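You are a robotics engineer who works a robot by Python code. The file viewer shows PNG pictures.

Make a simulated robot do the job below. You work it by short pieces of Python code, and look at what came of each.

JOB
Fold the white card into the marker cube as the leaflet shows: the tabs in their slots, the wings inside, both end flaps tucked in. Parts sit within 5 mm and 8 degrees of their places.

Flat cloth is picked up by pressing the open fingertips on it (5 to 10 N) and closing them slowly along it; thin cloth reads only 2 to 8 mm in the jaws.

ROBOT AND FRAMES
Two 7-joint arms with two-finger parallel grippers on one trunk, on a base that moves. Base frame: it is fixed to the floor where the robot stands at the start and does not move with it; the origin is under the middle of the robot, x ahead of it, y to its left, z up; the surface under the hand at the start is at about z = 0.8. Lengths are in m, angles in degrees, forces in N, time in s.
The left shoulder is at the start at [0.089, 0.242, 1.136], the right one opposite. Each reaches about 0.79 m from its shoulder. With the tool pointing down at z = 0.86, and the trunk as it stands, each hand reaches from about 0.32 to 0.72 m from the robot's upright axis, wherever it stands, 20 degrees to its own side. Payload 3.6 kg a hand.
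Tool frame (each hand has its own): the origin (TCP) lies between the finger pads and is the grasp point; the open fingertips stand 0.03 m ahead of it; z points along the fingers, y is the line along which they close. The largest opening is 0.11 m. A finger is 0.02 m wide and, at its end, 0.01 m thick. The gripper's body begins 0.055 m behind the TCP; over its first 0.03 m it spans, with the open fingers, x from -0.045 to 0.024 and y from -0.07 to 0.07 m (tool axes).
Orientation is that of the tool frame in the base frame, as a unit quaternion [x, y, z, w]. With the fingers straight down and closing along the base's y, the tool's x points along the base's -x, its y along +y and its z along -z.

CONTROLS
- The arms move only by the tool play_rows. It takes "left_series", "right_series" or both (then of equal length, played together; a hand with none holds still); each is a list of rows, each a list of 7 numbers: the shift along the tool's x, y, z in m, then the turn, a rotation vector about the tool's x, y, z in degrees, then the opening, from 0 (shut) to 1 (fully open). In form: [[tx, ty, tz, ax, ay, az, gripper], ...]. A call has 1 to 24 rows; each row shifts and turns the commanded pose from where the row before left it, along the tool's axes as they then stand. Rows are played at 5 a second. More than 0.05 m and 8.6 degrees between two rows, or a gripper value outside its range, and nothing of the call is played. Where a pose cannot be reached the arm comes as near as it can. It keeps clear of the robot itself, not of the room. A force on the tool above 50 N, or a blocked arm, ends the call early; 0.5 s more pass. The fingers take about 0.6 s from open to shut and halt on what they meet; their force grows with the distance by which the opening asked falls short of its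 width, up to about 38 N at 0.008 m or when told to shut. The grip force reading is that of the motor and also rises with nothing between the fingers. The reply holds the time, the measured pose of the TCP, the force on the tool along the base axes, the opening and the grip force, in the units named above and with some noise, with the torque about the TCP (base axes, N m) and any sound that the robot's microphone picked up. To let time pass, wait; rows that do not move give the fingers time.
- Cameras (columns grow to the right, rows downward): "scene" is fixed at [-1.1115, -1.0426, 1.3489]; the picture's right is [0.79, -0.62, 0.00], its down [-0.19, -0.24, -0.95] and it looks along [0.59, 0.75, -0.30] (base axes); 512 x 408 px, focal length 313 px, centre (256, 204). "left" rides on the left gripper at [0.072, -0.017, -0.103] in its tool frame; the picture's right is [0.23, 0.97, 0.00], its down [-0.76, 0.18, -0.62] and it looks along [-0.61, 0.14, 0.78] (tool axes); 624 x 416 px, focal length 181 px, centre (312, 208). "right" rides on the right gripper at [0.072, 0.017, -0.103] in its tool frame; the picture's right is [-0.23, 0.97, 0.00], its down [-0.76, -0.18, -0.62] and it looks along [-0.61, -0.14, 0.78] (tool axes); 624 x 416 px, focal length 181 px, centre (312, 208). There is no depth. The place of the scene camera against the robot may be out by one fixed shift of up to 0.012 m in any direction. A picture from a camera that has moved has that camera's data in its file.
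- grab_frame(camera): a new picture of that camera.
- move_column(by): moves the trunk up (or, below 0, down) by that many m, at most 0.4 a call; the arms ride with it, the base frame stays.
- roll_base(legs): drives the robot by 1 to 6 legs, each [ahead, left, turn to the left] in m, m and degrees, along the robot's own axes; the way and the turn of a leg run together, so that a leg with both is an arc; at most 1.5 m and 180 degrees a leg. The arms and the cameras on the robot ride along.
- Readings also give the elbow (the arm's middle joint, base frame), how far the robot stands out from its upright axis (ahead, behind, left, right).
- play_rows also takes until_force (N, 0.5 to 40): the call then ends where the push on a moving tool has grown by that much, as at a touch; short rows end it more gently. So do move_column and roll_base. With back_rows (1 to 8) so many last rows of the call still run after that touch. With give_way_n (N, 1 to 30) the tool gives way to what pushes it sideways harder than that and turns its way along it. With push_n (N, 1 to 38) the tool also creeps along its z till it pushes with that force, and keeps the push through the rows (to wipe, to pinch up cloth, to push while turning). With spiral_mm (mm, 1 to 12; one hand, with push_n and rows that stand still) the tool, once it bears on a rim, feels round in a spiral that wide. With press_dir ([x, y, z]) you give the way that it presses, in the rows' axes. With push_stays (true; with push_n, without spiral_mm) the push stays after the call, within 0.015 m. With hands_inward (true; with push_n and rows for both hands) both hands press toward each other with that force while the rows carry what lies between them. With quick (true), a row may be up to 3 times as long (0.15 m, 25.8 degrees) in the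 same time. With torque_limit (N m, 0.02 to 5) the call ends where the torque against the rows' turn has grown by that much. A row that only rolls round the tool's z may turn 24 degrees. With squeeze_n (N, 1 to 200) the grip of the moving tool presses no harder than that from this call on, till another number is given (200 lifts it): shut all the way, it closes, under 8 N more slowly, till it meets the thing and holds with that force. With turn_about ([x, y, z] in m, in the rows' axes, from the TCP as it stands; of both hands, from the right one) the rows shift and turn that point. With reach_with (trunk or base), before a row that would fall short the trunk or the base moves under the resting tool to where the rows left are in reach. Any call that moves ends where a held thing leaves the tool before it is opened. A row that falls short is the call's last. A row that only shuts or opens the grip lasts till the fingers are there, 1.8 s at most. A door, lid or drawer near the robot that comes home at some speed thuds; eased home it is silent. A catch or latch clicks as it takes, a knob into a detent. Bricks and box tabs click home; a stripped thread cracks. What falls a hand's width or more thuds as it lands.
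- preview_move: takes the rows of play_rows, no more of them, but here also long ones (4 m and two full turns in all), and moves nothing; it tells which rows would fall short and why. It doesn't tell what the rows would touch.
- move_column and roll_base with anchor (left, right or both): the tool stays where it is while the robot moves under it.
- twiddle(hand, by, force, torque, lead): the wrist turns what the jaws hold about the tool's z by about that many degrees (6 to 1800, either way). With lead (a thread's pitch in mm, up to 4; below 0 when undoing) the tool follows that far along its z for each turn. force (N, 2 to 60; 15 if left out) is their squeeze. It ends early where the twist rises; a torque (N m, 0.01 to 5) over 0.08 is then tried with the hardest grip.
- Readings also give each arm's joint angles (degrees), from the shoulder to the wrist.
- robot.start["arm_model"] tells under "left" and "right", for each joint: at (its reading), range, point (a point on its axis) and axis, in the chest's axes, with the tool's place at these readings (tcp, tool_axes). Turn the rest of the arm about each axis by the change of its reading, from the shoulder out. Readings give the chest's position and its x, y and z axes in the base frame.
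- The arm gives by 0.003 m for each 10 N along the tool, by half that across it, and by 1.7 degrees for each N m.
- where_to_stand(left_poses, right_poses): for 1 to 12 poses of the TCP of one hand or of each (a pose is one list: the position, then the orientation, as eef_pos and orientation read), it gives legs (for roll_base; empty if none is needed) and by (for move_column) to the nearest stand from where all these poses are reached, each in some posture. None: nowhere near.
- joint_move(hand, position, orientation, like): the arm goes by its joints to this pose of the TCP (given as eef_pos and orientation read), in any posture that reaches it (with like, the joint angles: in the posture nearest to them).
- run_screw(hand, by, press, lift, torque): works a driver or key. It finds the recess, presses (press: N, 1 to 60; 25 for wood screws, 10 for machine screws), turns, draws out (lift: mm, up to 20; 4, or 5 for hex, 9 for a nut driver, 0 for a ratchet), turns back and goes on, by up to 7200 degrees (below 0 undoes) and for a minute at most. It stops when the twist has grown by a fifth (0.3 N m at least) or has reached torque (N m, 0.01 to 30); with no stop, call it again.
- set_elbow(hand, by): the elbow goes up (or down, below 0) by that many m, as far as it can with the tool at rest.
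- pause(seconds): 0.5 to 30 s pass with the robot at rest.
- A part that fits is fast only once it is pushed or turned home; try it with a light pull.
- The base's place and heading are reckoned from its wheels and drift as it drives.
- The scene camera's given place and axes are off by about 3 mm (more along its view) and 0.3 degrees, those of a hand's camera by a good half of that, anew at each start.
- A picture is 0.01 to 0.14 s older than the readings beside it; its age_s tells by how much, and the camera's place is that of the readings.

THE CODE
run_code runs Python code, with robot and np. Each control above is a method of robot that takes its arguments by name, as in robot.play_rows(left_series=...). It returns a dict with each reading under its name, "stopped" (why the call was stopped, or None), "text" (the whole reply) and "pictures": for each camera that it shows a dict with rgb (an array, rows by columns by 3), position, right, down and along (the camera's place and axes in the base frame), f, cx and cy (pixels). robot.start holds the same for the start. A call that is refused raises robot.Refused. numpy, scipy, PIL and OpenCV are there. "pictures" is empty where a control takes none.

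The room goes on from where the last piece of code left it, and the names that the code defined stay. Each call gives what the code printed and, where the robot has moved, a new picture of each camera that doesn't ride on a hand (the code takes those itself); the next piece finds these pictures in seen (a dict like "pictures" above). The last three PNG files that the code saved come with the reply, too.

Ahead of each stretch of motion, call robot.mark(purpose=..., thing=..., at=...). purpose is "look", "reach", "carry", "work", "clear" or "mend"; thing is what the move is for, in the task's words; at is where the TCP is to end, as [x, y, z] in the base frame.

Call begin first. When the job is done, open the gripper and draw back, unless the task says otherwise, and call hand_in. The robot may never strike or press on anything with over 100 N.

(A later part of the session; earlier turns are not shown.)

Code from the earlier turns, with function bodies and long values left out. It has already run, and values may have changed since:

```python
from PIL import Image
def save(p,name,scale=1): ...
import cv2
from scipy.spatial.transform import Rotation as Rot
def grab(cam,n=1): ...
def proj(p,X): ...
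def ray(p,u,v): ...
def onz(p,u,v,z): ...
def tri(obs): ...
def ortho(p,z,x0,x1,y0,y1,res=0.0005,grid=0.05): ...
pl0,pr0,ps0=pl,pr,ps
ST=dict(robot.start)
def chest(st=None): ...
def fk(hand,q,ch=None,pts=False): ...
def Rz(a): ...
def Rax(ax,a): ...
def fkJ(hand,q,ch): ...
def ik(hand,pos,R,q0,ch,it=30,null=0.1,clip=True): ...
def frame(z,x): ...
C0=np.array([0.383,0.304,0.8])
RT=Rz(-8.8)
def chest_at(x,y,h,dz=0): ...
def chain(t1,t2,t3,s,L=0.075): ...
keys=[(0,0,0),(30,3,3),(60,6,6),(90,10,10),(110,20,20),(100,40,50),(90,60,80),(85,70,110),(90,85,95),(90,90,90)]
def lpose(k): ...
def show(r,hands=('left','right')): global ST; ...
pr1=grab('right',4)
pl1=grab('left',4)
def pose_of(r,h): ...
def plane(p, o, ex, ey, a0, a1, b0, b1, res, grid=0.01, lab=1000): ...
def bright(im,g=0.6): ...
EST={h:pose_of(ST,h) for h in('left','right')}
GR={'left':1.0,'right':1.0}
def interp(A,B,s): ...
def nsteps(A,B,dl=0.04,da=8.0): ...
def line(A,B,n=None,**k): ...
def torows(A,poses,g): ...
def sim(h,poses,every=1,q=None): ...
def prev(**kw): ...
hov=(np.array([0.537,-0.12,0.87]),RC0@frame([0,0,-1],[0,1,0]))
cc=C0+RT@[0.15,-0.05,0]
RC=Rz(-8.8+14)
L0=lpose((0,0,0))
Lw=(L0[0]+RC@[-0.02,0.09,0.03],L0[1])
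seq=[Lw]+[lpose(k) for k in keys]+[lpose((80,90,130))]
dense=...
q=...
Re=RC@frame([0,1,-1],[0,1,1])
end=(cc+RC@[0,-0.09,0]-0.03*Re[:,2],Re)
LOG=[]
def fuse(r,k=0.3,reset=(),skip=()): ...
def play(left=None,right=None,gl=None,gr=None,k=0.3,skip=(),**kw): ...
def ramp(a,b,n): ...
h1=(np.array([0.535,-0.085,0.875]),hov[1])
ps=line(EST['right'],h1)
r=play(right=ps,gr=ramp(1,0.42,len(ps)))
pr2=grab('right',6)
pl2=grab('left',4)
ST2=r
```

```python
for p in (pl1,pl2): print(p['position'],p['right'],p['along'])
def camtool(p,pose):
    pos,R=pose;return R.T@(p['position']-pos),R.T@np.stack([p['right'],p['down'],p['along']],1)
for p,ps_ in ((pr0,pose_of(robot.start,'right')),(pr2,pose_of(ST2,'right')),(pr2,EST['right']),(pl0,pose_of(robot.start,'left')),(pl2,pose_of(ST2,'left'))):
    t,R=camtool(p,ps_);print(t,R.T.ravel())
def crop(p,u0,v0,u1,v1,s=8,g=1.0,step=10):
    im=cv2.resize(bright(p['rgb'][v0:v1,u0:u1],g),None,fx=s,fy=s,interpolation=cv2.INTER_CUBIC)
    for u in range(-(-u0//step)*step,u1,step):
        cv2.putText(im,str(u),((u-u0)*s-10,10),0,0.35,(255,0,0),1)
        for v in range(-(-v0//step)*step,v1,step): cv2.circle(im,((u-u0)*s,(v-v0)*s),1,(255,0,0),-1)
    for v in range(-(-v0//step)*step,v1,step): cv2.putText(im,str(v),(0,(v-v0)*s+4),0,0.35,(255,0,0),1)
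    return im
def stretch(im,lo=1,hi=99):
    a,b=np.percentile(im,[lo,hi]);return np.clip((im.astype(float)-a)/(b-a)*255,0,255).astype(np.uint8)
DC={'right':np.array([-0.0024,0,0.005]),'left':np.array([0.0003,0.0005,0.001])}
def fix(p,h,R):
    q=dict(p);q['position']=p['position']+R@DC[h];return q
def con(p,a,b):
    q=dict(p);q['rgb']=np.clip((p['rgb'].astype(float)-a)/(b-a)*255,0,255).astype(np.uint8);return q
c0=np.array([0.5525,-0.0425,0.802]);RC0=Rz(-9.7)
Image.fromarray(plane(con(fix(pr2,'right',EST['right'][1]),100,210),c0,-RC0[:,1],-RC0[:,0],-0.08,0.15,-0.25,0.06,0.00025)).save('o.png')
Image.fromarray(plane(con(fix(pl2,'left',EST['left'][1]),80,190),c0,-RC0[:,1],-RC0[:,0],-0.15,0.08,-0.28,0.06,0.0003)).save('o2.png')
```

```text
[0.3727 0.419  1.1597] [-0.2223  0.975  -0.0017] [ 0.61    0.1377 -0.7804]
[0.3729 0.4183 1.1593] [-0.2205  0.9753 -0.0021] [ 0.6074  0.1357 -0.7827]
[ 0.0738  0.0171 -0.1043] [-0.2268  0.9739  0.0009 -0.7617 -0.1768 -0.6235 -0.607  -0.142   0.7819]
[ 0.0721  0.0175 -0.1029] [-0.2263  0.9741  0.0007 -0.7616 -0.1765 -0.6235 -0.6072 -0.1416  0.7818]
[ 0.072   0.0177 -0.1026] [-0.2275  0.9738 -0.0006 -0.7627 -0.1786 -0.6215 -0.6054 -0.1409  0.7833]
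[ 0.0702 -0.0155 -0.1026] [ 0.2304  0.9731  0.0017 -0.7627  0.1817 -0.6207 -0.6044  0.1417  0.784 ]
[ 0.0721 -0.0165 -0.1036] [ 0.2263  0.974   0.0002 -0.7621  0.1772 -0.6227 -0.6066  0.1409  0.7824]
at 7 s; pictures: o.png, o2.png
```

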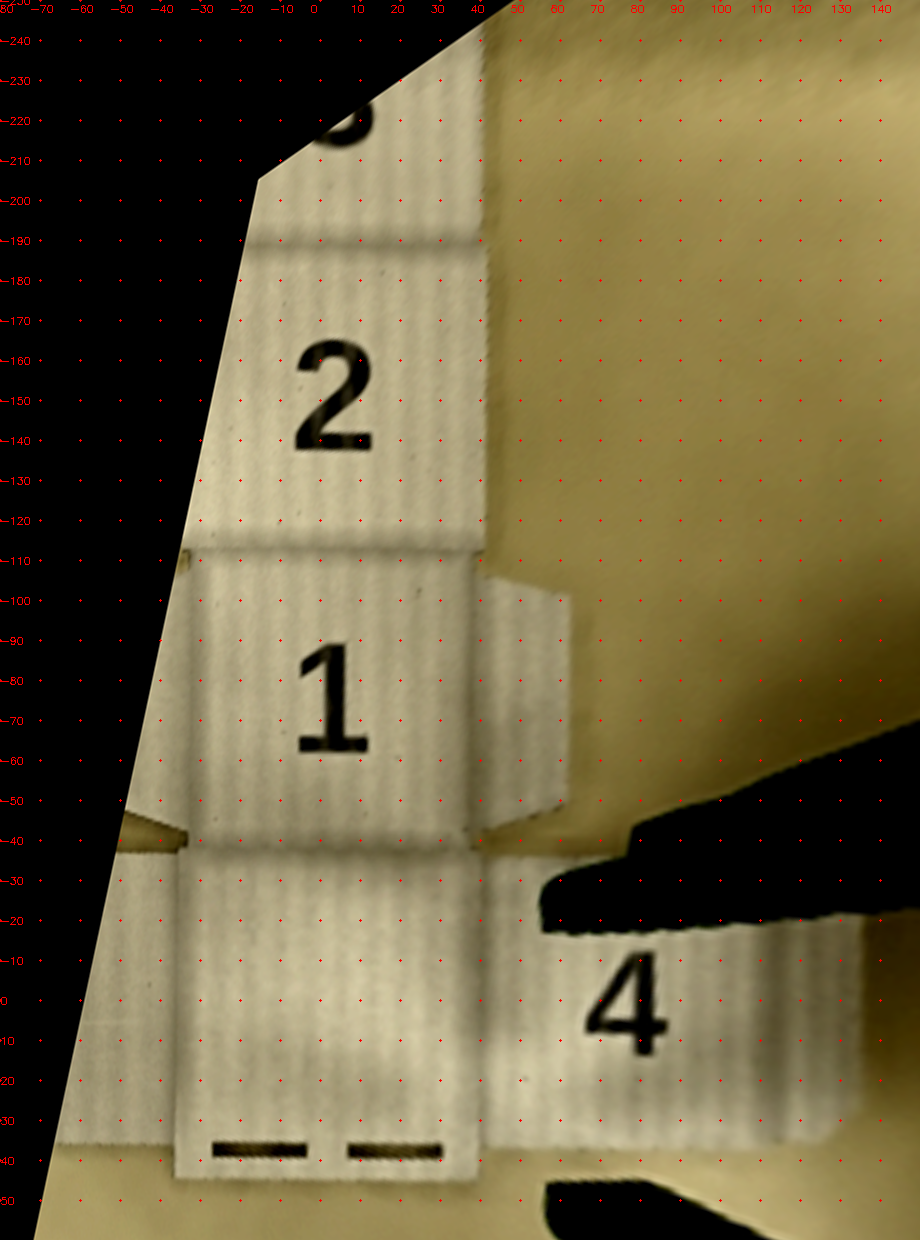

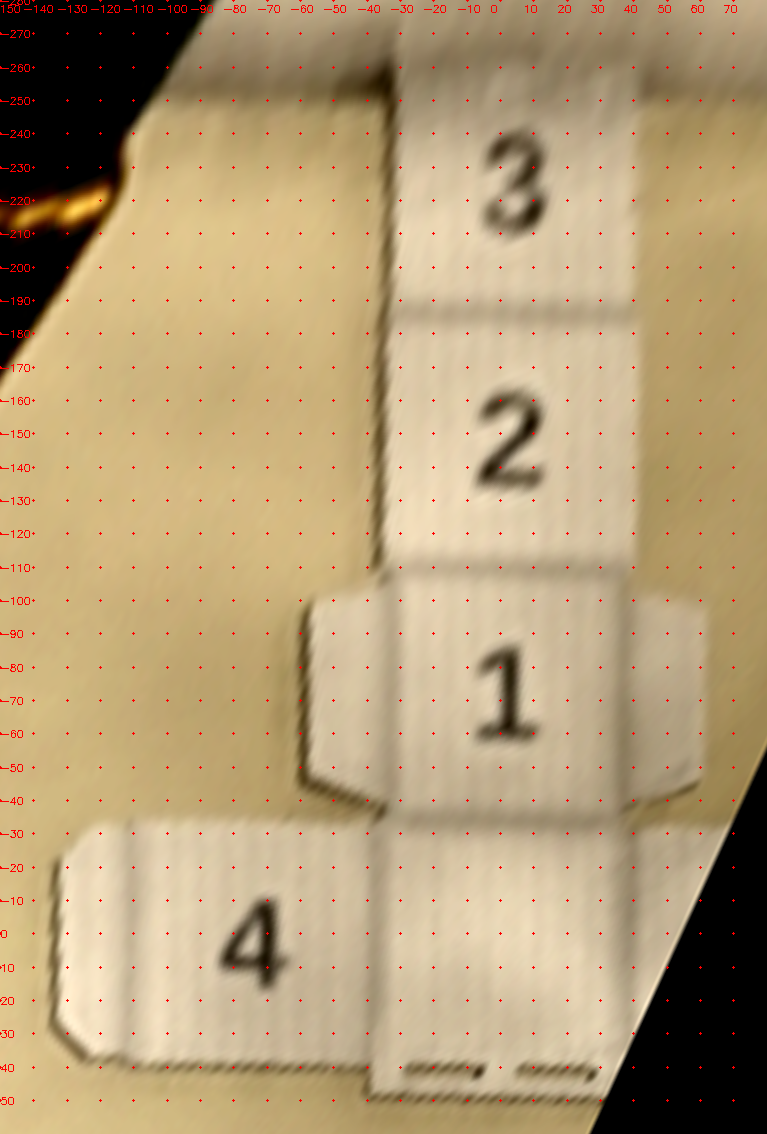

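```python
def nomcam(h):
    s=1 if h=='right' else -1
    al=np.array([-0.6062,-0.1417*s,0.7826]);al/=np.linalg.norm(al)
    ri=np.array([-0.2276*s,0.9737,0]);ri-=al*(ri@al);ri/=np.linalg.norm(ri)
    return np.array([0.072,0.0168*s,-0.103]),np.stack([ri,np.cross(al,ri),al],1)
NOM={h:nomcam(h) for h in('left','right')}
CAL={'right':(np.array([0.0696,0.017,-0.0975]),NOM['right'][1]),'left':(np.array([0.0723,-0.0165,-0.1016]),NOM['left'][1])}
def pose_from_pic(p,h):
    R=np.stack([p['right'],p['down'],p['along']],1)@NOM[h][1].T;R=Rot.from_matrix(R).as_matrix()
    return p['position']-R@NOM[h][0],R
def setcam(p,h,pose):
    q=dict(p);q['pose']=pose;q['hand']=h;q['position']=pose[0]+pose[1]@CAL[h][0];M=pose[1]@CAL[h][1]
    q['right'],q['down'],q['along']=M.T;return q
def shot(h,n=5,w=0.5):
    p=grab(h,n);M=interp(pose_from_pic(p,h),pose_of(ST,h),0.5)
    return setcam(p,h,interp(EST[h],M,w))
c0=np.array([0.5520,-0.0445,0.802]);RC0=Rz(-10.2)
Rv=RC0@frame([0,0,-1],[0,1,0])
tp=c0+RC0@[0,-0.074,0]
A=(tp+[0,0,0.03+0.006],Rv)
r=play(right=line(EST['right'],A,3),gr=0.42)
r=play(right=line(EST['right'],(A[0]-[0,0,0.012],Rv),12),until_force=2.5)
print(r['text'])
pr3=shot('right');save(pr3,'r.png',2)
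```

```text
t 7.8 stopped None
left [0.4452, 0.4343, 1.0556] [0.003, 1.0, -0.001, 0.0] F [-0.4, 0.6, -0.2] M [-0.06, 0.0, 0.0] op 0.1099 0.1 q [155.2, 38.9, -104.5, 121.8, 163.5, -104.6, 109.6] el [0.3583, 0.7125, 1.2451]
right [0.538, -0.1161, 0.8362] [0.768, 0.64, 0.001, 0.0] F [-0.8, -0.4, 0.0] M [0.0, 0.01, 0.0] op 0.0457 0.1 q [104.4, 76.3, -92.6, 108.1, -124.3, 103.3, -80.4] el [0.2751, -0.2418, 1.0489]
   right joints allow a turn about the tool's z of : [260.0, -90.0]
  meas-est left [ 0.1 -0.  -0.9] [ 0.04 -0.    0.04]
  meas-est right [-0.9  1.2 -1.8] [ 0.07 -0.09 -0.19]
t 9.7 stopped stopped in row 7 (right hand): the force on the tool changed by as much as was asked; the commanded pose now lies on the row's line, as far along as the tool got
left [0.4451, 0.4342, 1.0556] [0.003, 1.0, 0.0, 0.0] F [0.6, -0.5, 0.1] M [0.01, 0.04, 0.01] op 0.1099 0.1 q [155.2, 38.9, -104.5, 121.8, 163.6, -104.6, 109.6] el [0.3614, 0.7122, 1.2419]
right [0.5396, -0.117, 0.8316] [0.768, 0.641, 0.002, -0.001] F [0.6, -1.4, 0.3] M [-0.02, 0.02, 0.03] op 0.046 0.0 q [103.8, 76.1, -92.6, 107.9, -124.3, 102.6, -80.2] el [0.2771, -0.2425, 1.0476]
   right joints allow a turn about the tool's z of : [260.0, -90.0]
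   stopped in row 7 (right hand) : the force on the tool changed by as much as was asked; the commanded pose now lies on the row's line, as far along as the tool got
  meas-est left [-0.  -0.1 -0.7] [ 0.14 -0.    0.03]
  meas-est right [0.7 0.3 5.6] [ 0.23 -0.1  -0.1 ]
t: 9.7
left_eef_pos: [0.4451, 0.4342, 1.0556]
left_orientation: [0.003, 1.0, 0.0, 0.0]
left_wrist_force: [0.6, -0.5, 0.1]
left_moment: [0.01, 0.04, 0.01]
left_opening: 0.1099
left_finger_force: 0.1
left_joint angles: [155.2, 38.9, -104.5, 121.8, 163.6, -104.6, 109.6]
left_elbow: [0.3614, 0.7122, 1.2419]
right_eef_pos: [0.5396, -0.117, 0.8316]
right_orientation: [0.768, 0.641, 0.002, -0.001]
right_wrist_force: [0.6, -1.4, 0.3]
right_moment: [-0.02, 0.02, 0.03]
right_opening: 0.046
right_finger_force: 0.0
right_joint angles: [103.8, 76.1, -92.6, 107.9, -124.3, 102.6, -80.2]
right_elbow: [0.2771, -0.2425, 1.0476]
right joints allow a turn about the tool's z of: [260.0, -90.0]
trunk travel left (down, up): [-0.173, 0.59]
robot x, y, heading: [0.0571, 0.2963, -0.3]
stands out: [0.544, 0.299, 0.483, 0.602]
chest position: [0.161, 0.2956, 1.0591]
chest axes: [[0.9586, -0.0067, -0.2846], [0.007, 1.0, 0.0001], [0.2846, -0.0021, 0.9586]]
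stopped in row 7 (right hand): the force on the tool changed by as much as was asked; the commanded pose now lies on the row's line, as far along as the tool got
at 10 s; pictures: scene, r.png
```

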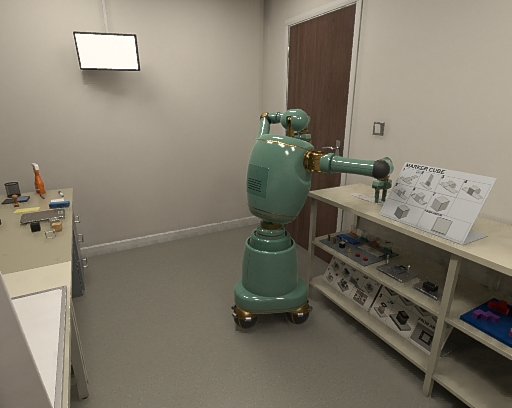

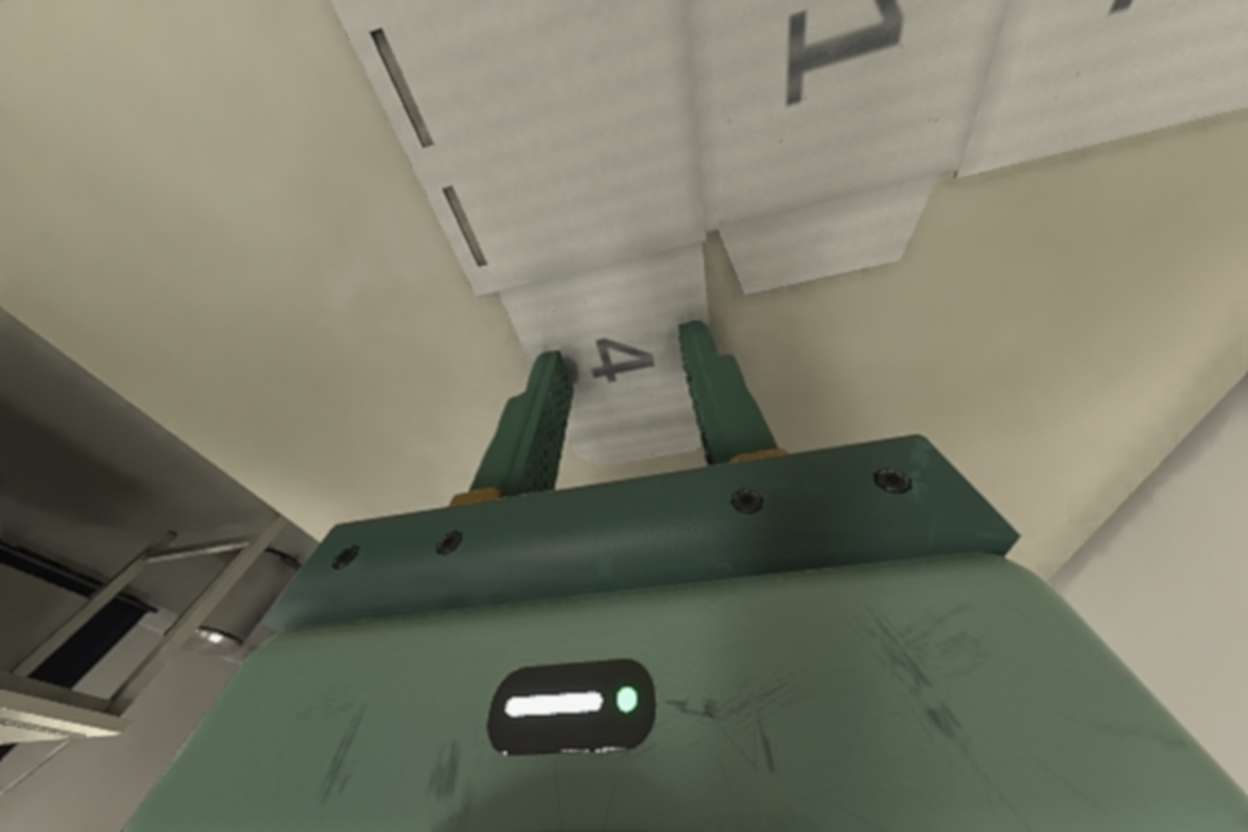

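```python
cc=C0+RT@[0.145,-0.05,0.002];RC=Rz(-8.8+14)
robot.mark(purpose='carry',thing='white card',at=[float(v) for v in cc+RC@[0,-0.099,0.028]])
P0,R0=EST['right']
offs=[(0,0,0),(0,0,0),(-0.004,0.001,0),(-0.012,0.003,0),(-0.021,0.009,0),(-0.028,0.02,0.5),(-0.033,0.035,1.2),(-0.036,0.053,2),(-0.038,0.072,3),(-0.039,0.091,4),(-0.039,0.108,5),(-0.039,0.12,6)]
ps=[(P0+[a,b,0],Rz(c)@R0) for a,b,c in offs]
r=play(right=ps,push_n=4)
pr4=shot('right');pl4=shot('left');save(pr4,'r.png',2);save(pl4,'l.png',2)
```

```text
t 12.4 stopped None
left [0.4451, 0.4343, 1.0555] [0.003, 1.0, 0.0, 0.0] F [-0.4, -0.1, 1.3] M [-0.02, 0.06, -0.01] op 0.1099 0.0 q [155.2, 38.9, -104.5, 121.8, 163.5, -104.6, 109.6] el [0.3614, 0.7122, 1.2419]
right [0.4988, 0.0034, 0.8324] [0.734, 0.679, -0.001, 0.002] F [0.5, -1.4, 4.4] M [-0.01, -0.02, -0.01] op 0.0459 0.0 q [101.3, 67.6, -90.4, 125.5, -128.0, 105.4, -61.2] el [0.3185, -0.2218, 1.0395]
   right joints allow a turn about the tool's z of : [260.0, -110.0]
  meas-est left [-0.   0.  -0.6] [ 0.1  -0.    0.02]
  meas-est right [-1.8  0.4  0.8] [-0.49  0.01 -0.16]
at 12 s; pictures: scene, r.png, l.png
```

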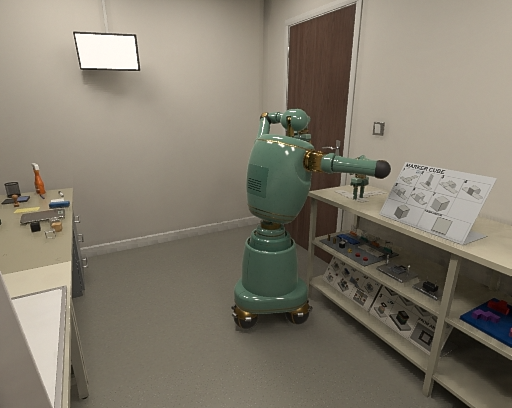

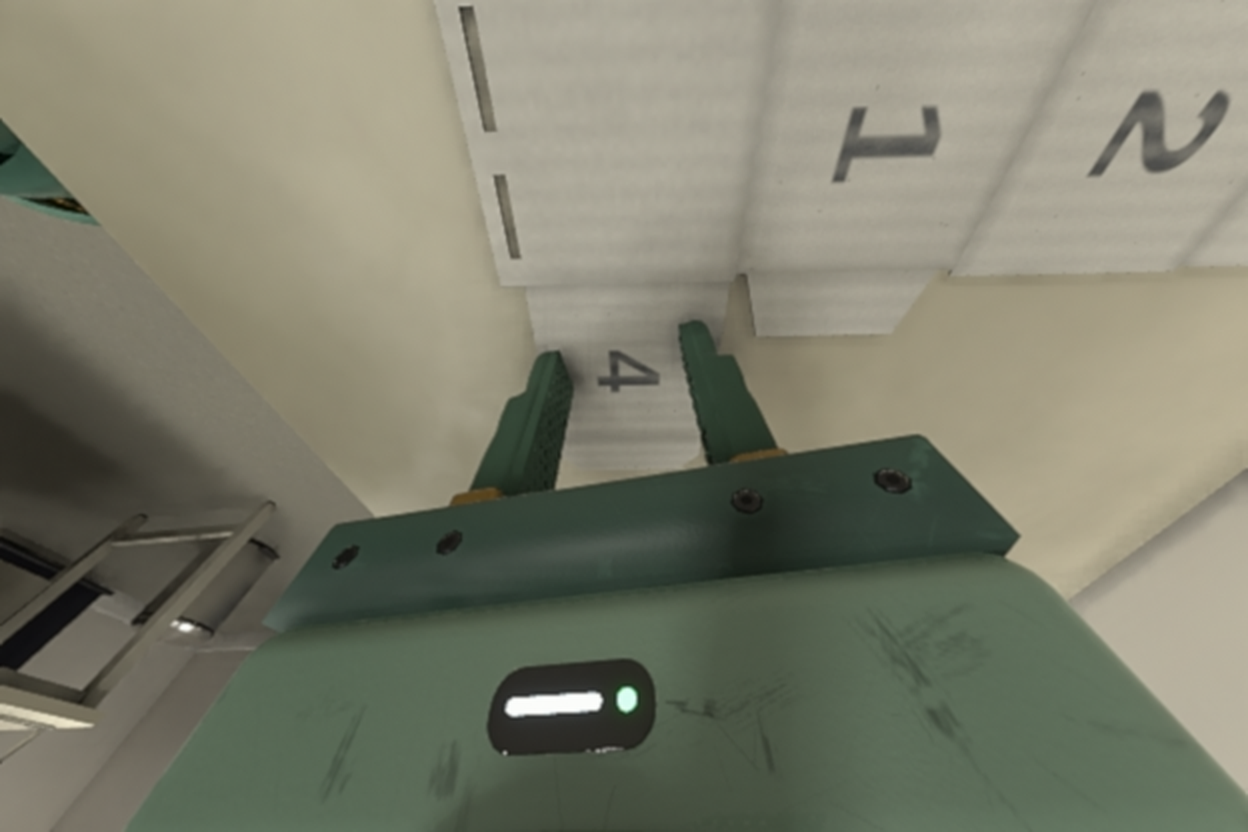

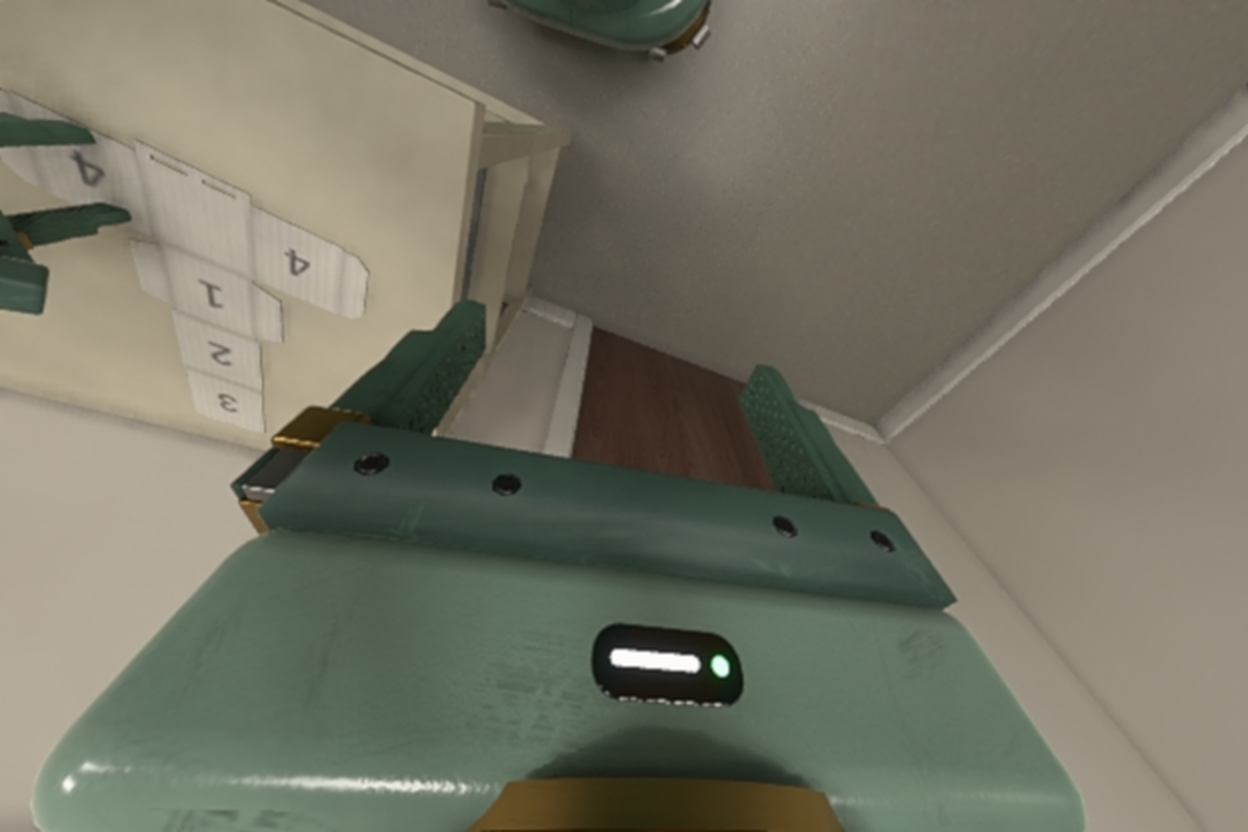

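```python
def fit2d(model,world):
    m=np.array(model)[:,:2];w=np.array(world)[:,:2];mm=m-m.mean(0);ww=w-w.mean(0)
    a=np.degrees(np.arctan2((mm[:,0]*ww[:,1]-mm[:,1]*ww[:,0]).sum(),(mm*ww).sum()))
    R=Rz(a)[:2,:2];t=w.mean(0)-R@m.mean(0)
    return np.r_[t,0.802],a,((m@R.T+t-w)*1000).round(1)
M=[(-0.0375,0.029),(-0.0375,-0.029),(-0.0445,-0.0378),(0.113,-0.0378),(0.0365,-0.0378)]
for p,px in ((pr3,[(376,30),(482,266),(477,295),(958,178),(704,243)]),(pr4,[(465,8),(516,258),(501,286),(948,278),(729,282)])):
    c,a,res=fit2d(M,[onz(p,u/2,v/2,0.802) for u,v in px]);print(c,a,res.tolist())
    for s in(1,-1): print('  finger',s,Rz(a).T@(p['pose'][0]+p['pose'][1]@[0,s*0.024,0.03]-c))
Image.fromarray(plane(con(pl4,80,190),c,-Rz(a)[:,1],-Rz(a)[:,0],-0.15,0.15,-0.29,0.06,0.0004)).save('o2.png')
E1=onz(pr1,882/2,95/2,0.8);E2=onz(pr1,822/2,315/2,0.8);print(E1,E2,np.degrees(np.arctan2(*(E2-E1)[1::-1])))
E1=onz(pl4,476/2,102/2,0.8);E2=onz(pl4,453/2,300/2,0.8);print(E1,E2,np.degrees(np.arctan2(*(E2-E1)[1::-1])))
print(Rot.from_matrix(pr4['pose'][1]).as_quat(),Rot.from_matrix(pr3['pose'][1]).as_quat())
```

```text
[ 0.552  -0.0441  0.802 ] -10.440906043413749 [[-0.4, 1.1], [-0.3, -0.4], [-1.0, -0.4], [1.7, -0.8], [0.1, 0.4]]
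  finger 1 [ 0.0249 -0.0734 -0.0003]
  finger -1 [-0.0231 -0.0735 -0.0004]
[0.5201 0.0669 0.802 ] -16.628717872762376 [[0.0, 1.2], [-1.1, -0.3], [-0.8, -0.0], [1.4, -0.6], [0.5, -0.3]]
  finger 1 [ 0.0216 -0.0616  0.0002]
  finger -1 [-0.0253 -0.0717  0.0001]
[0.3843 0.3056 0.8   ] [0.5222 0.2839 0.8   ] -8.97598616231368
[0.3823 0.3069 0.8   ] [0.5428 0.2803 0.8   ] -9.420315403013824
[ 0.7342  0.6789 -0.0009  0.0019] [ 0.7677  0.6408  0.0016 -0.0005]
at 12 s; pictures: o2.png
```

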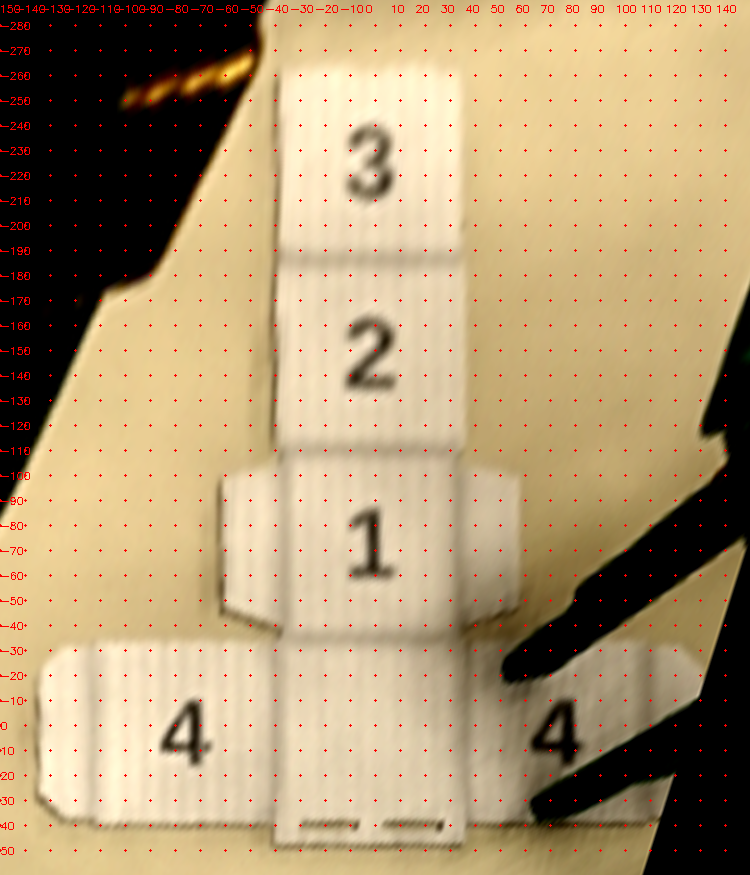

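```python
EST['right']=pr4['pose']
P0,R0=EST['right']
def yaw_of(R): return np.degrees(np.arctan2(R[1,1],R[0,1]))
y0=yaw_of(R0);print(y0,P0)
rel=Rz(a).T@(P0-c)
def vert(yaw,tilt=0): return Rz(yaw)@Rax([0,1,0],tilt)@frame([0,0,-1],[0,1,0])
def ease(n): 
    t=np.arange(1,n+1)/n;return t*t*(3-2*t)
ps=[(P0,vert(y0,0.2))]
P1=np.array([0.519,0.19,0.802])+Rz(5.2)@rel
for s in ease(14):
    ps.append((P0+(P1-P0)*s,vert(y0+(5.2-a)*s,0.2)))
r=play(right=ps,push_n=9)
pr5=shot('right',w=1);pl5=shot('left');save(pr5,'r.png',2);save(pl5,'l.png',2)
```

```text
-4.481460432041395 [0.4992 0.0036 0.8321]
t 15.8 stopped None
left [0.4454, 0.4346, 1.0559] [0.003, 1.0, 0.0, 0.0] F [-0.1, -0.4, 0.0] M [-0.02, 0.03, 0.02] op 0.1099 0.1 q [155.2, 38.9, -104.5, 121.8, 163.5, -104.6, 109.6] el [0.3614, 0.7122, 1.2419]
right [0.523, 0.1222, 0.8317] [0.591, 0.807, -0.001, 0.001] F [-1.2, -2.9, 9.2] M [-0.06, -0.05, -0.04] op 0.0456 0.1 q [102.6, 44.8, -91.6, 119.4, -128.2, 106.2, -66.9] el [0.4178, -0.1449, 1.0373]
   right joints allow a turn about the tool's z of : [260.0, -110.0]
  meas-est left [0.3 0.3 0. ] [ 0.07 -0.    0.01]
  meas-est right [-0.1 -1.3 -0.4] [-0.1  -0.22  0.22]
at 16 s; pictures: scene, r.png, l.png
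```

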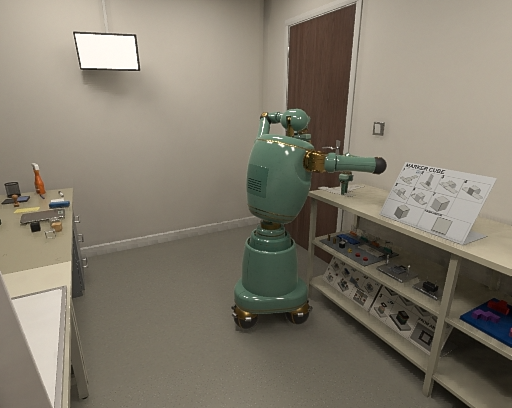

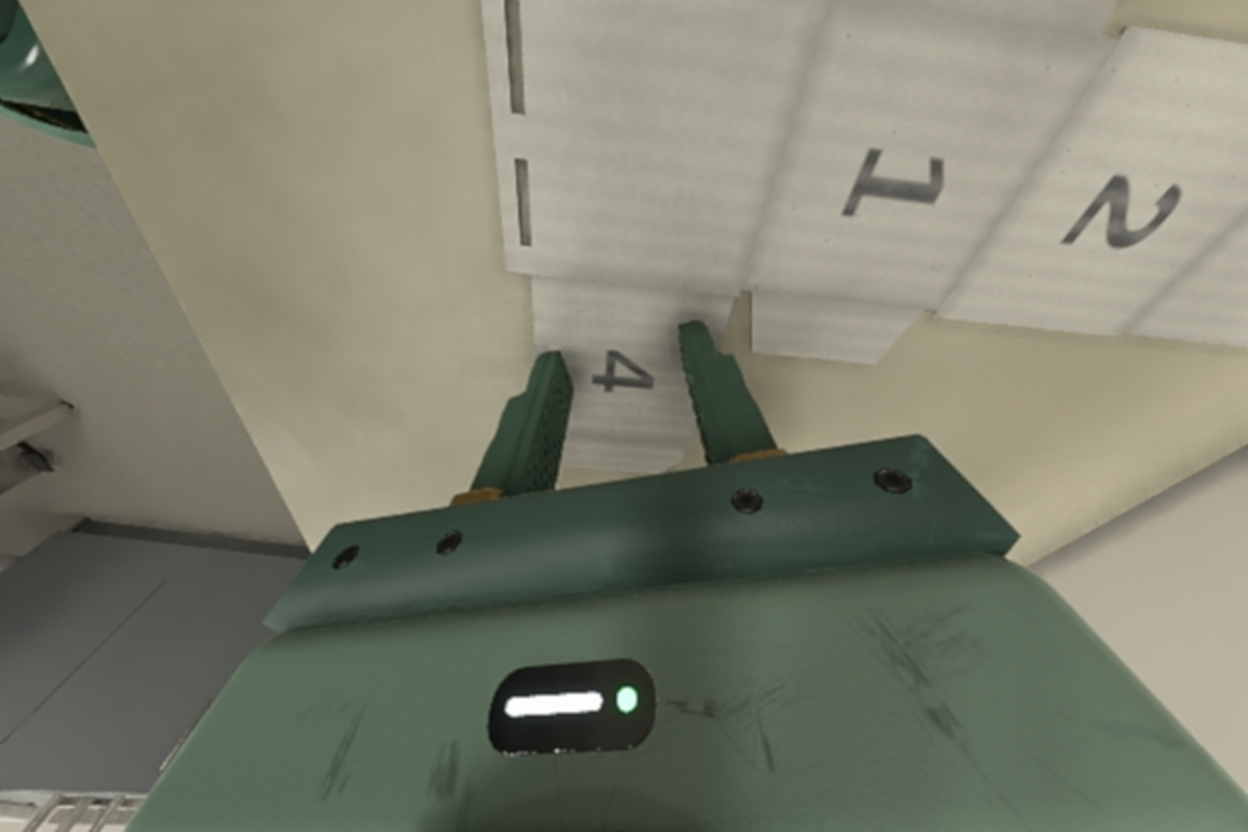

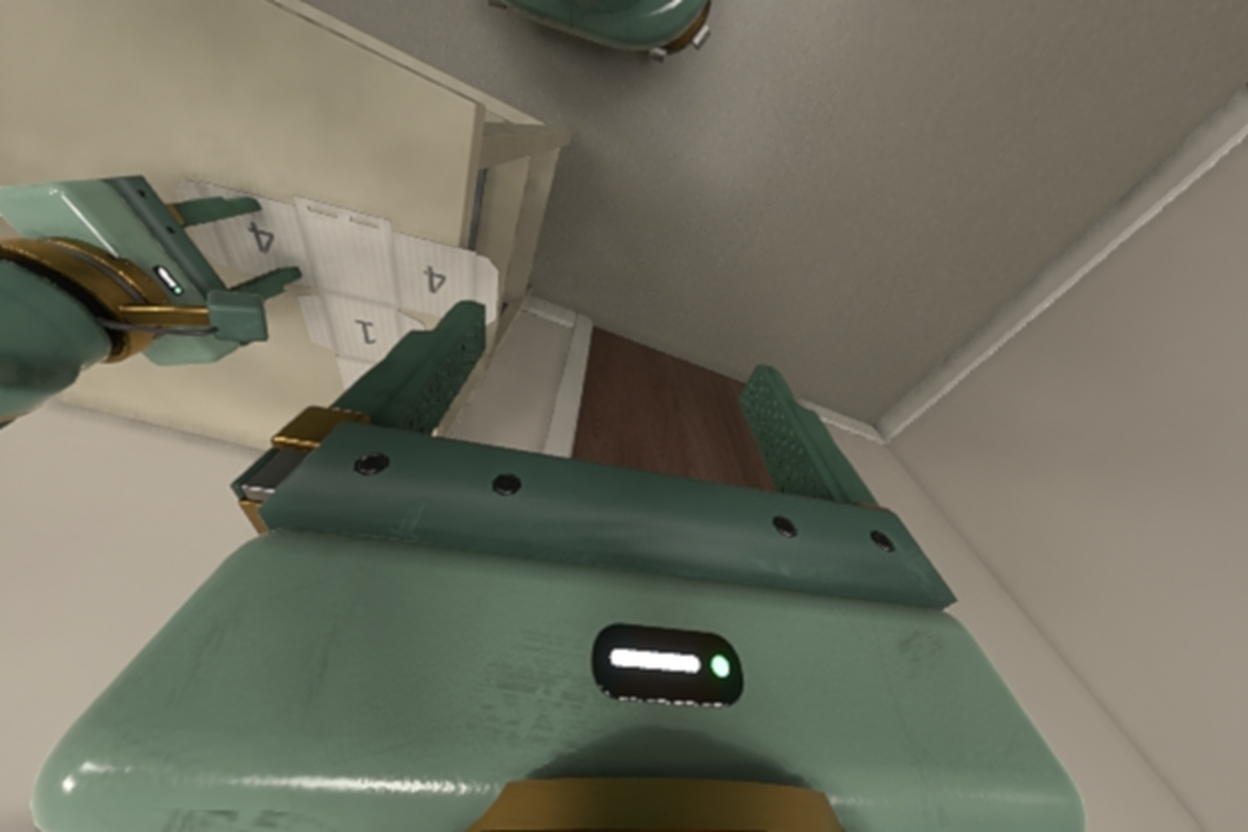

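```python
M=[(-0.0375,0.005),(-0.0375,-0.029),(-0.0445,-0.0378),(0.113,-0.0378),(0.0365,-0.0378),(0.113,0.0378)]
def cardfit(p,M,px):
    c,a,res=fit2d(M,[onz(p,u/2,v/2,0.802) for u,v in px]);print('card',c,a,res.tolist(),'table coords',RT.T@(c-C0))
    for s in(1,-1): print('  finger',s,Rz(a).T@(p['pose'][0]+p['pose'][1]@[0,s*0.024,0.03]-c))
    return c,a
C0=np.array([0.3835,0.306,0.8]);RT=Rz(-9.1)
c,a=cardfit(pr5,M,[(518,113),(526,246),(506,272),(933,317),(735,296),(1126,27)])
EST['right']=pr5['pose'];P0,R0=EST['right'];y0=yaw_of(R0);rel=Rz(a).T@(P0-c)
cc=C0+RT@[0.15,-0.05,0.002];at=5.0
P1=cc+Rz(at)@rel;print(P1-P0)
ps=[(P0+(P1-P0)*s,vert(y0+1.45*(at-a)*s,0.15)) for s in ease(8)]
r=play(right=ps,push_n=9)
pr6=shot('right',w=1);pl6=shot('left');save(pr6,'r.png',2);save(pl6,'l.png',2)
```

```text
card [0.5259 0.1891 0.802 ] -1.6317292435236952 [[-1.1, 0.1], [-1.2, -0.3], [-0.9, -0.1], [1.4, -0.4], [-0.1, -0.3], [1.9, 1.0]] table coords [ 0.1591 -0.0929  0.002 ]
  finger 1 [ 0.0219 -0.0586 -0.0001]
  finger -1 [-0.0234 -0.0744 -0.0001]
[0.0055 0.0439 0.    ]
t 17.8 stopped None
left [0.4454, 0.4344, 1.056] [0.003, 1.0, 0.0, 0.0] F [-0.7, 0.4, -0.2] M [0.03, 0.0, -0.01] op 0.1099 0.2 q [155.2, 38.9, -104.5, 121.8, 163.5, -104.6, 109.6] el [0.3614, 0.7122, 1.2419]
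right [0.5287, 0.1666, 0.8318] [0.522, 0.853, 0.001, -0.003] F [-0.8, -4.0, 11.0] M [-0.09, -0.13, -0.07] op 0.0456 0.1 q [103.3, 36.7, -92.3, 115.4, -127.2, 105.5, -72.0] el [0.4418, -0.1098, 1.0372]
   right joints allow a turn about the tool's z of : [270.0, -110.0]
  meas-est left [0.2 0.  0.1] [ 0.05 -0.    0.01]
  meas-est right [-0.  -0.1 -0.1] [ 0.35  0.1  -0.15]
at 18 s; pictures: scene, r.png, l.png
```

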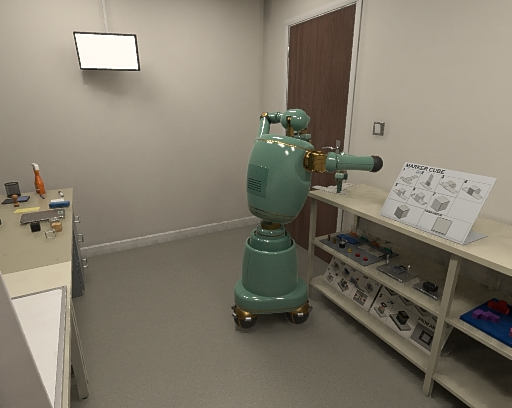

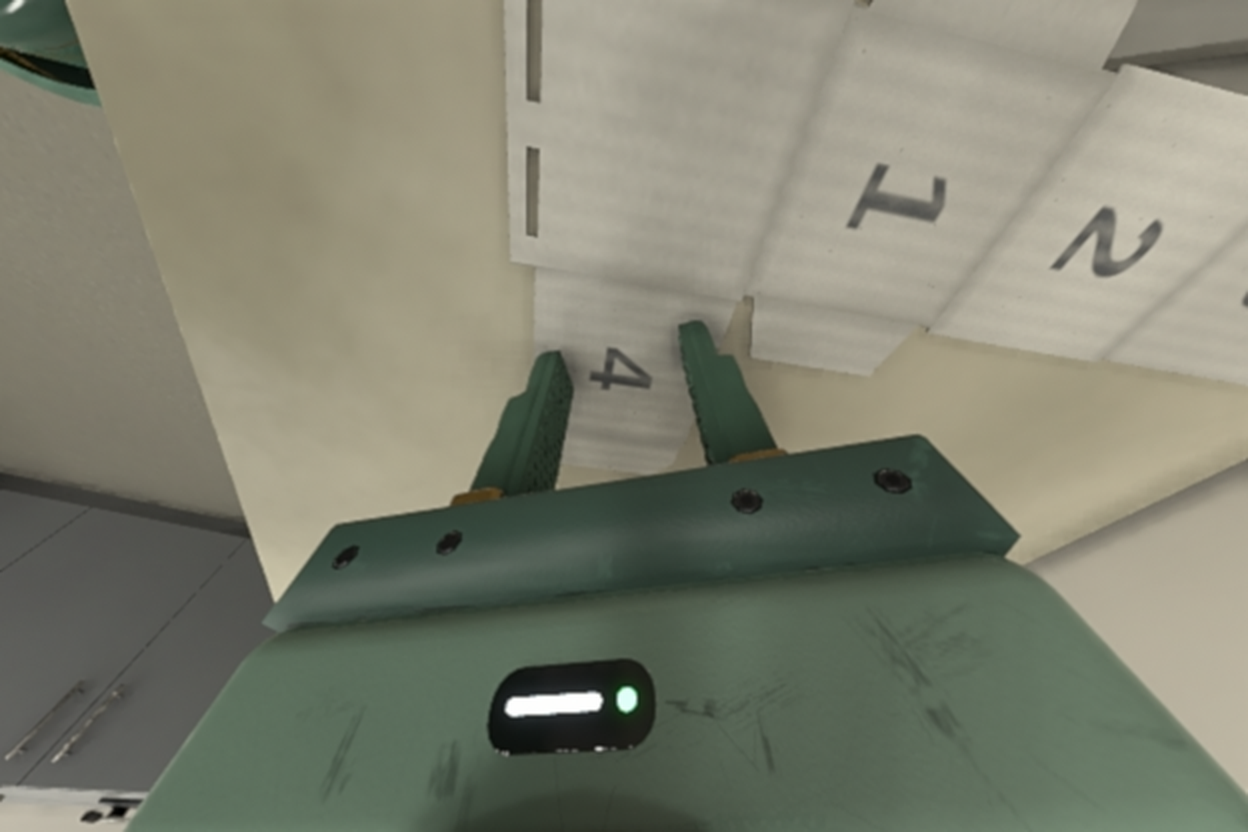

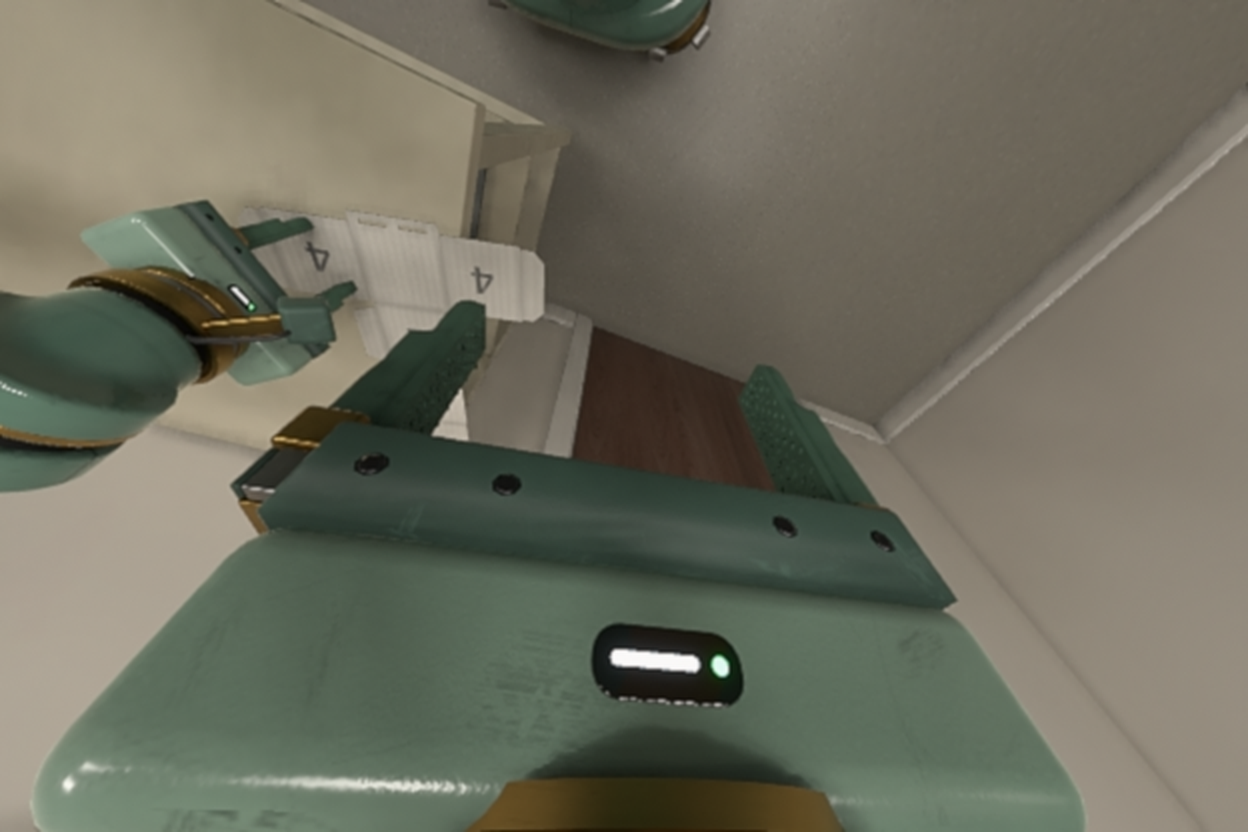

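```python
c,a=cardfit(pr6,M,[(534,101),(531,236),(510,261),(928,332),(738,301),(1121,65)])
cc=c.copy();RC=Rz(a)
L0=lpose((0,0,0));Lw=(L0[0]+RC@[-0.01,0.12,0.08],L0[1]);print(L0[0],Lw[0])
qt,e,P=ik('left',*Lw,[76,30,-78,67,-25,60,130],chest(),null=0.0);print(qt,e)
q0=np.array(ST['left_joint angles'])
for s in np.linspace(0,1,11):
    p,R,P=fk('left',q0+(qt-q0)*s,pts=True);print(round(s,1),p.round(3),R[:,2].round(2),P[5].round(2),P[3].round(2))
dense=[];seq=[Lw]+[lpose(k) for k in keys]+[lpose((80,90,130))]
for a_,b_ in zip(seq[:-1],seq[1:]): dense+=line(a_,b_)
sim('left',dense,4,qt)
ps1=grab('scene',4);Image.fromarray(crop(ps1,290,120,410,220,9)).save('s.png')
```

```text
card [0.5234 0.2346 0.802 ] 4.424667478040261 [[-1.4, -0.0], [-0.9, -0.5], [-1.0, -0.4], [1.3, -0.5], [-0.3, -0.1], [2.3, 1.5]] table coords [ 0.1495 -0.0483  0.002 ]
  finger 1 [ 0.0218 -0.0582 -0.0004]
  finger -1 [-0.0225 -0.0767 -0.0002]
[0.7276 0.2855 0.802 ] [0.7084 0.4044 0.882 ]
[ 84.1937  35.6019 -82.4623  61.9521 -24.5847  69.7813 145.2203] 2.366456684308681e-16
0.0 [0.445 0.436 1.057] [ 0. -0. -1.] [0.44 0.44 1.25] [0.36 0.71 1.25]
0.1 [0.516 0.393 1.057] [ 0.17 -0.24 -0.95] [0.48 0.44 1.24] [0.38 0.71 1.22]
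0.2 [0.59  0.362 1.068] [ 0.36 -0.45 -0.82] [0.52 0.45 1.22] [0.4  0.71 1.2 ]
0.3 [0.66  0.345 1.086] [ 0.53 -0.59 -0.61] [0.56 0.46 1.2 ] [0.42 0.71 1.17]
0.4 [0.718 0.342 1.103] [ 0.64 -0.67 -0.37] [0.6  0.47 1.17] [0.43 0.7  1.14]
0.5 [0.758 0.348 1.113] [ 0.68 -0.72 -0.14] [0.63 0.48 1.14] [0.44 0.7  1.11]
0.6 [0.779 0.358 1.107] [ 0.65 -0.76  0.05] [0.66 0.5  1.1 ] [0.45 0.7  1.08]
0.7 [0.782 0.367 1.081] [ 0.55 -0.82  0.16] [0.68 0.52 1.05] [0.45 0.7  1.05]
0.8 [0.771 0.375 1.033] [ 0.42 -0.89  0.18] [0.69 0.54 1.  ] [0.45 0.7  1.02]
0.9 [0.746 0.386 0.964] [ 0.26 -0.96  0.12] [0.7  0.57 0.94] [0.44 0.7  0.99]
1.0 [0.708 0.404 0.882] [ 0.08 -1.    0.  ] [0.69 0.59 0.88] [0.43 0.7  0.96]
0 [ 83.  30. -83.  58. -24.  69. 143.] 0.0 el [0.44 0.67 0.94] wr [0.7  0.56 0.86]
4 [ 80.  14. -83.  42. -24.  68. 132.] 0.0 el [0.46 0.58 0.92] wr [0.71 0.47 0.82]
8 [ 83.  24. -79.  65. -26.  53. 119.] 0.0 el [0.45 0.64 0.94] wr [0.69 0.47 0.89]
12 [ 82.  33. -75.  89. -31.  37. 107.] 0.0 el [0.44 0.68 0.95] wr [0.63 0.47 0.94]
16 [ 80.  39. -73. 108. -40.  24.  95.] 0.0 el [0.42 0.71 0.95] wr [0.56 0.46 0.96]
20 [ 78.  43. -77. 123. -53.  12.  81.] 0.0 el [0.4  0.73 0.94] wr [0.5  0.46 0.96]
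24 [ 77.  45. -83. 130. -70.   4.  65.] 0.0 el [0.39 0.74 0.94] wr [0.45 0.45 0.94]
28 [ 65.  43. -73. 128. -80.  12.  34.] 0.0 el [0.37 0.73 0.9 ] wr [0.45 0.45 0.92]
32 [ 56.  40. -64. 124. -80.  20.  -7.] 0.0 el [0.35 0.72 0.87] wr [0.46 0.46 0.9 ]
36 [ 51.  38. -59. 121. -79.  26. -42.] 0.0 el [0.34 0.71 0.85] wr [0.47 0.46 0.89]
40 [ 44.  36. -56. 118. -78.  29. -72.] 0.0 el [0.32 0.7  0.82] wr [0.47 0.46 0.86]
44 [  46.   34.  -52.  115.  -79.   34. -100.] 0.0 el [0.33 0.69 0.82] wr [0.49 0.46 0.87]
at 18 s; pictures: s.png
```

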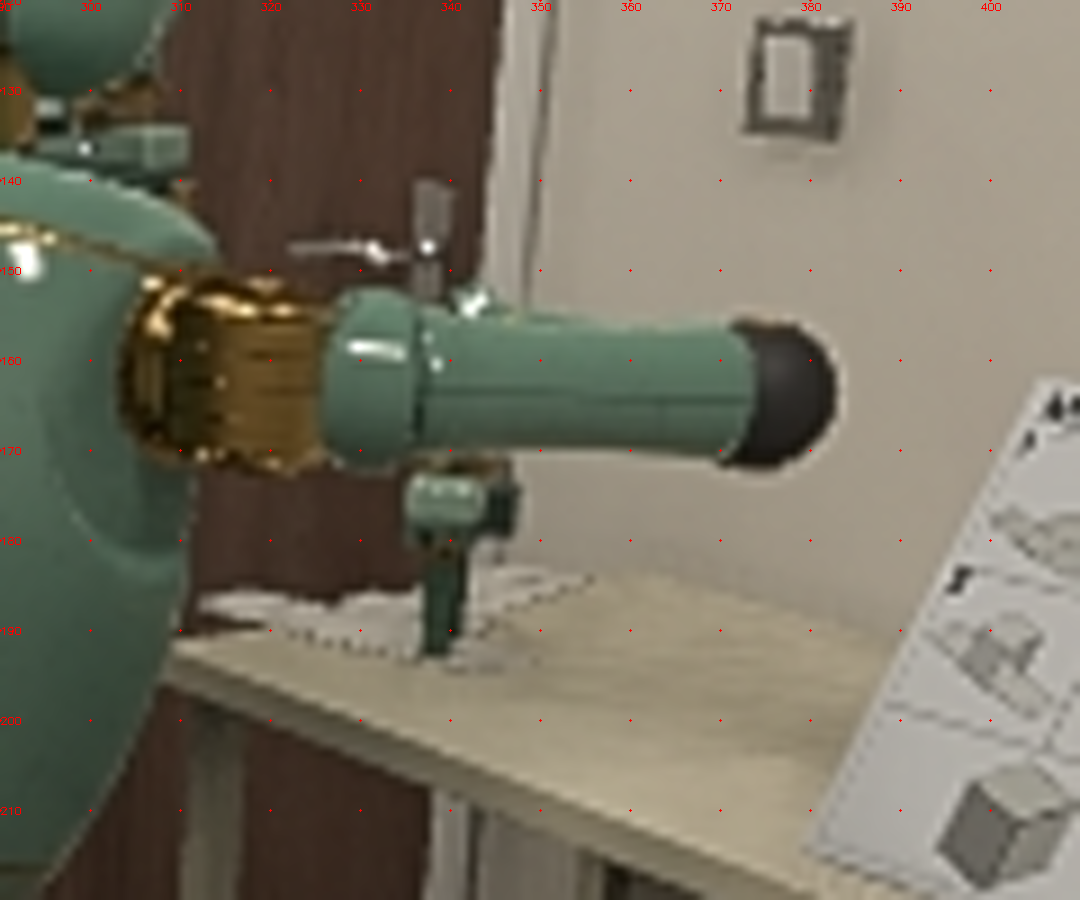

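```python
def sheet(items,half=9,s=10,cols=7):
    tiles=[]
    for name,p,u,v in items:
        A,B=np.meshgrid((np.arange(2*half*s)+0.5)/s-half+u-0.5,(np.arange(2*half*s)+0.5)/s-half+v-0.5)
        t=stretch(cv2.remap(p['rgb'],A.astype(np.float32),B.astype(np.float32),cv2.INTER_CUBIC,borderMode=cv2.BORDER_REPLICATE)).copy()
        cv2.drawMarker(t,(half*s,half*s),(255,0,0),cv2.MARKER_CROSS,20,1);cv2.putText(t,name,(2,12),0,0.45,(0,0,255),1);t[-1]=255;t[:,-1]=255;tiles.append(t)
    while len(tiles)%cols: tiles.append(np.zeros_like(tiles[0]))
    return np.vstack([np.hstack(tiles[i:i+cols]) for i in range(0,len(tiles),cols)])
pr2=setcam(pr2,'right',interp(pose_from_pic(pr2,'right'),pose_of(ST2,'right'),0.5))
pr1=setcam(pr1,'right',interp(pose_from_pic(pr1,'right'),(np.array([0.4345,0.1326,0.9908]),Rot.from_quat([0.003,1,-0.002,0.001]).as_matrix()),0.5))
OB={'2':dict(s0=(512,153),s1=(532,221),s2=(542,247),s3=(557,298),fl=(484,127),fr=(551,318),h2r=(891,251)),
'3':dict(s0=(376,30),s1=(428,146),s2=(448,187),s3=(482,266),fr=(477,295),h2r=(958,178),g=(704,243)),
'4':dict(s0=(465,8),s1=(490,130),s2=(500,175),s3=(516,258),fr=(501,286),h2r=(948,278),g=(729,282)),
'5':dict(s1=(518,113),s2=(521,159),s3=(526,246),fr=(506,272),h2r=(933,317),g=(735,296),h2l=(1126,27)),
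'6':dict(s1=(534,101),s2=(533,148),s3=(531,236),fr=(510,261),h2r=(928,332),g=(738,301),h2l=(1121,65))}
PV={'2':pr2,'3':pr3,'4':pr4,'5':pr5,'6':pr6}
FO=[(pr1,0.1097,1,1,(766,306)),(pr1,0.1097,1,-1,(765,348)),(pr1,0.1097,-1,1,(486,367)),(pr1,0.1097,-1,-1,(503,402)),(pr2,0.0457,1,1,(679,324)),(pr2,0.0457,-1,1,(559,351)),(pr2,0.0457,-1,-1,(573,388))]
Image.fromarray(sheet([(k+n,PV[k],u/2,v/2) for k in OB for n,(u,v) in OB[k].items()]+[('f',f[0],f[4][0]/2,f[4][1]/2) for f in FO])).save('o.png')
```

```text
at 18 s; pictures: o.png
```

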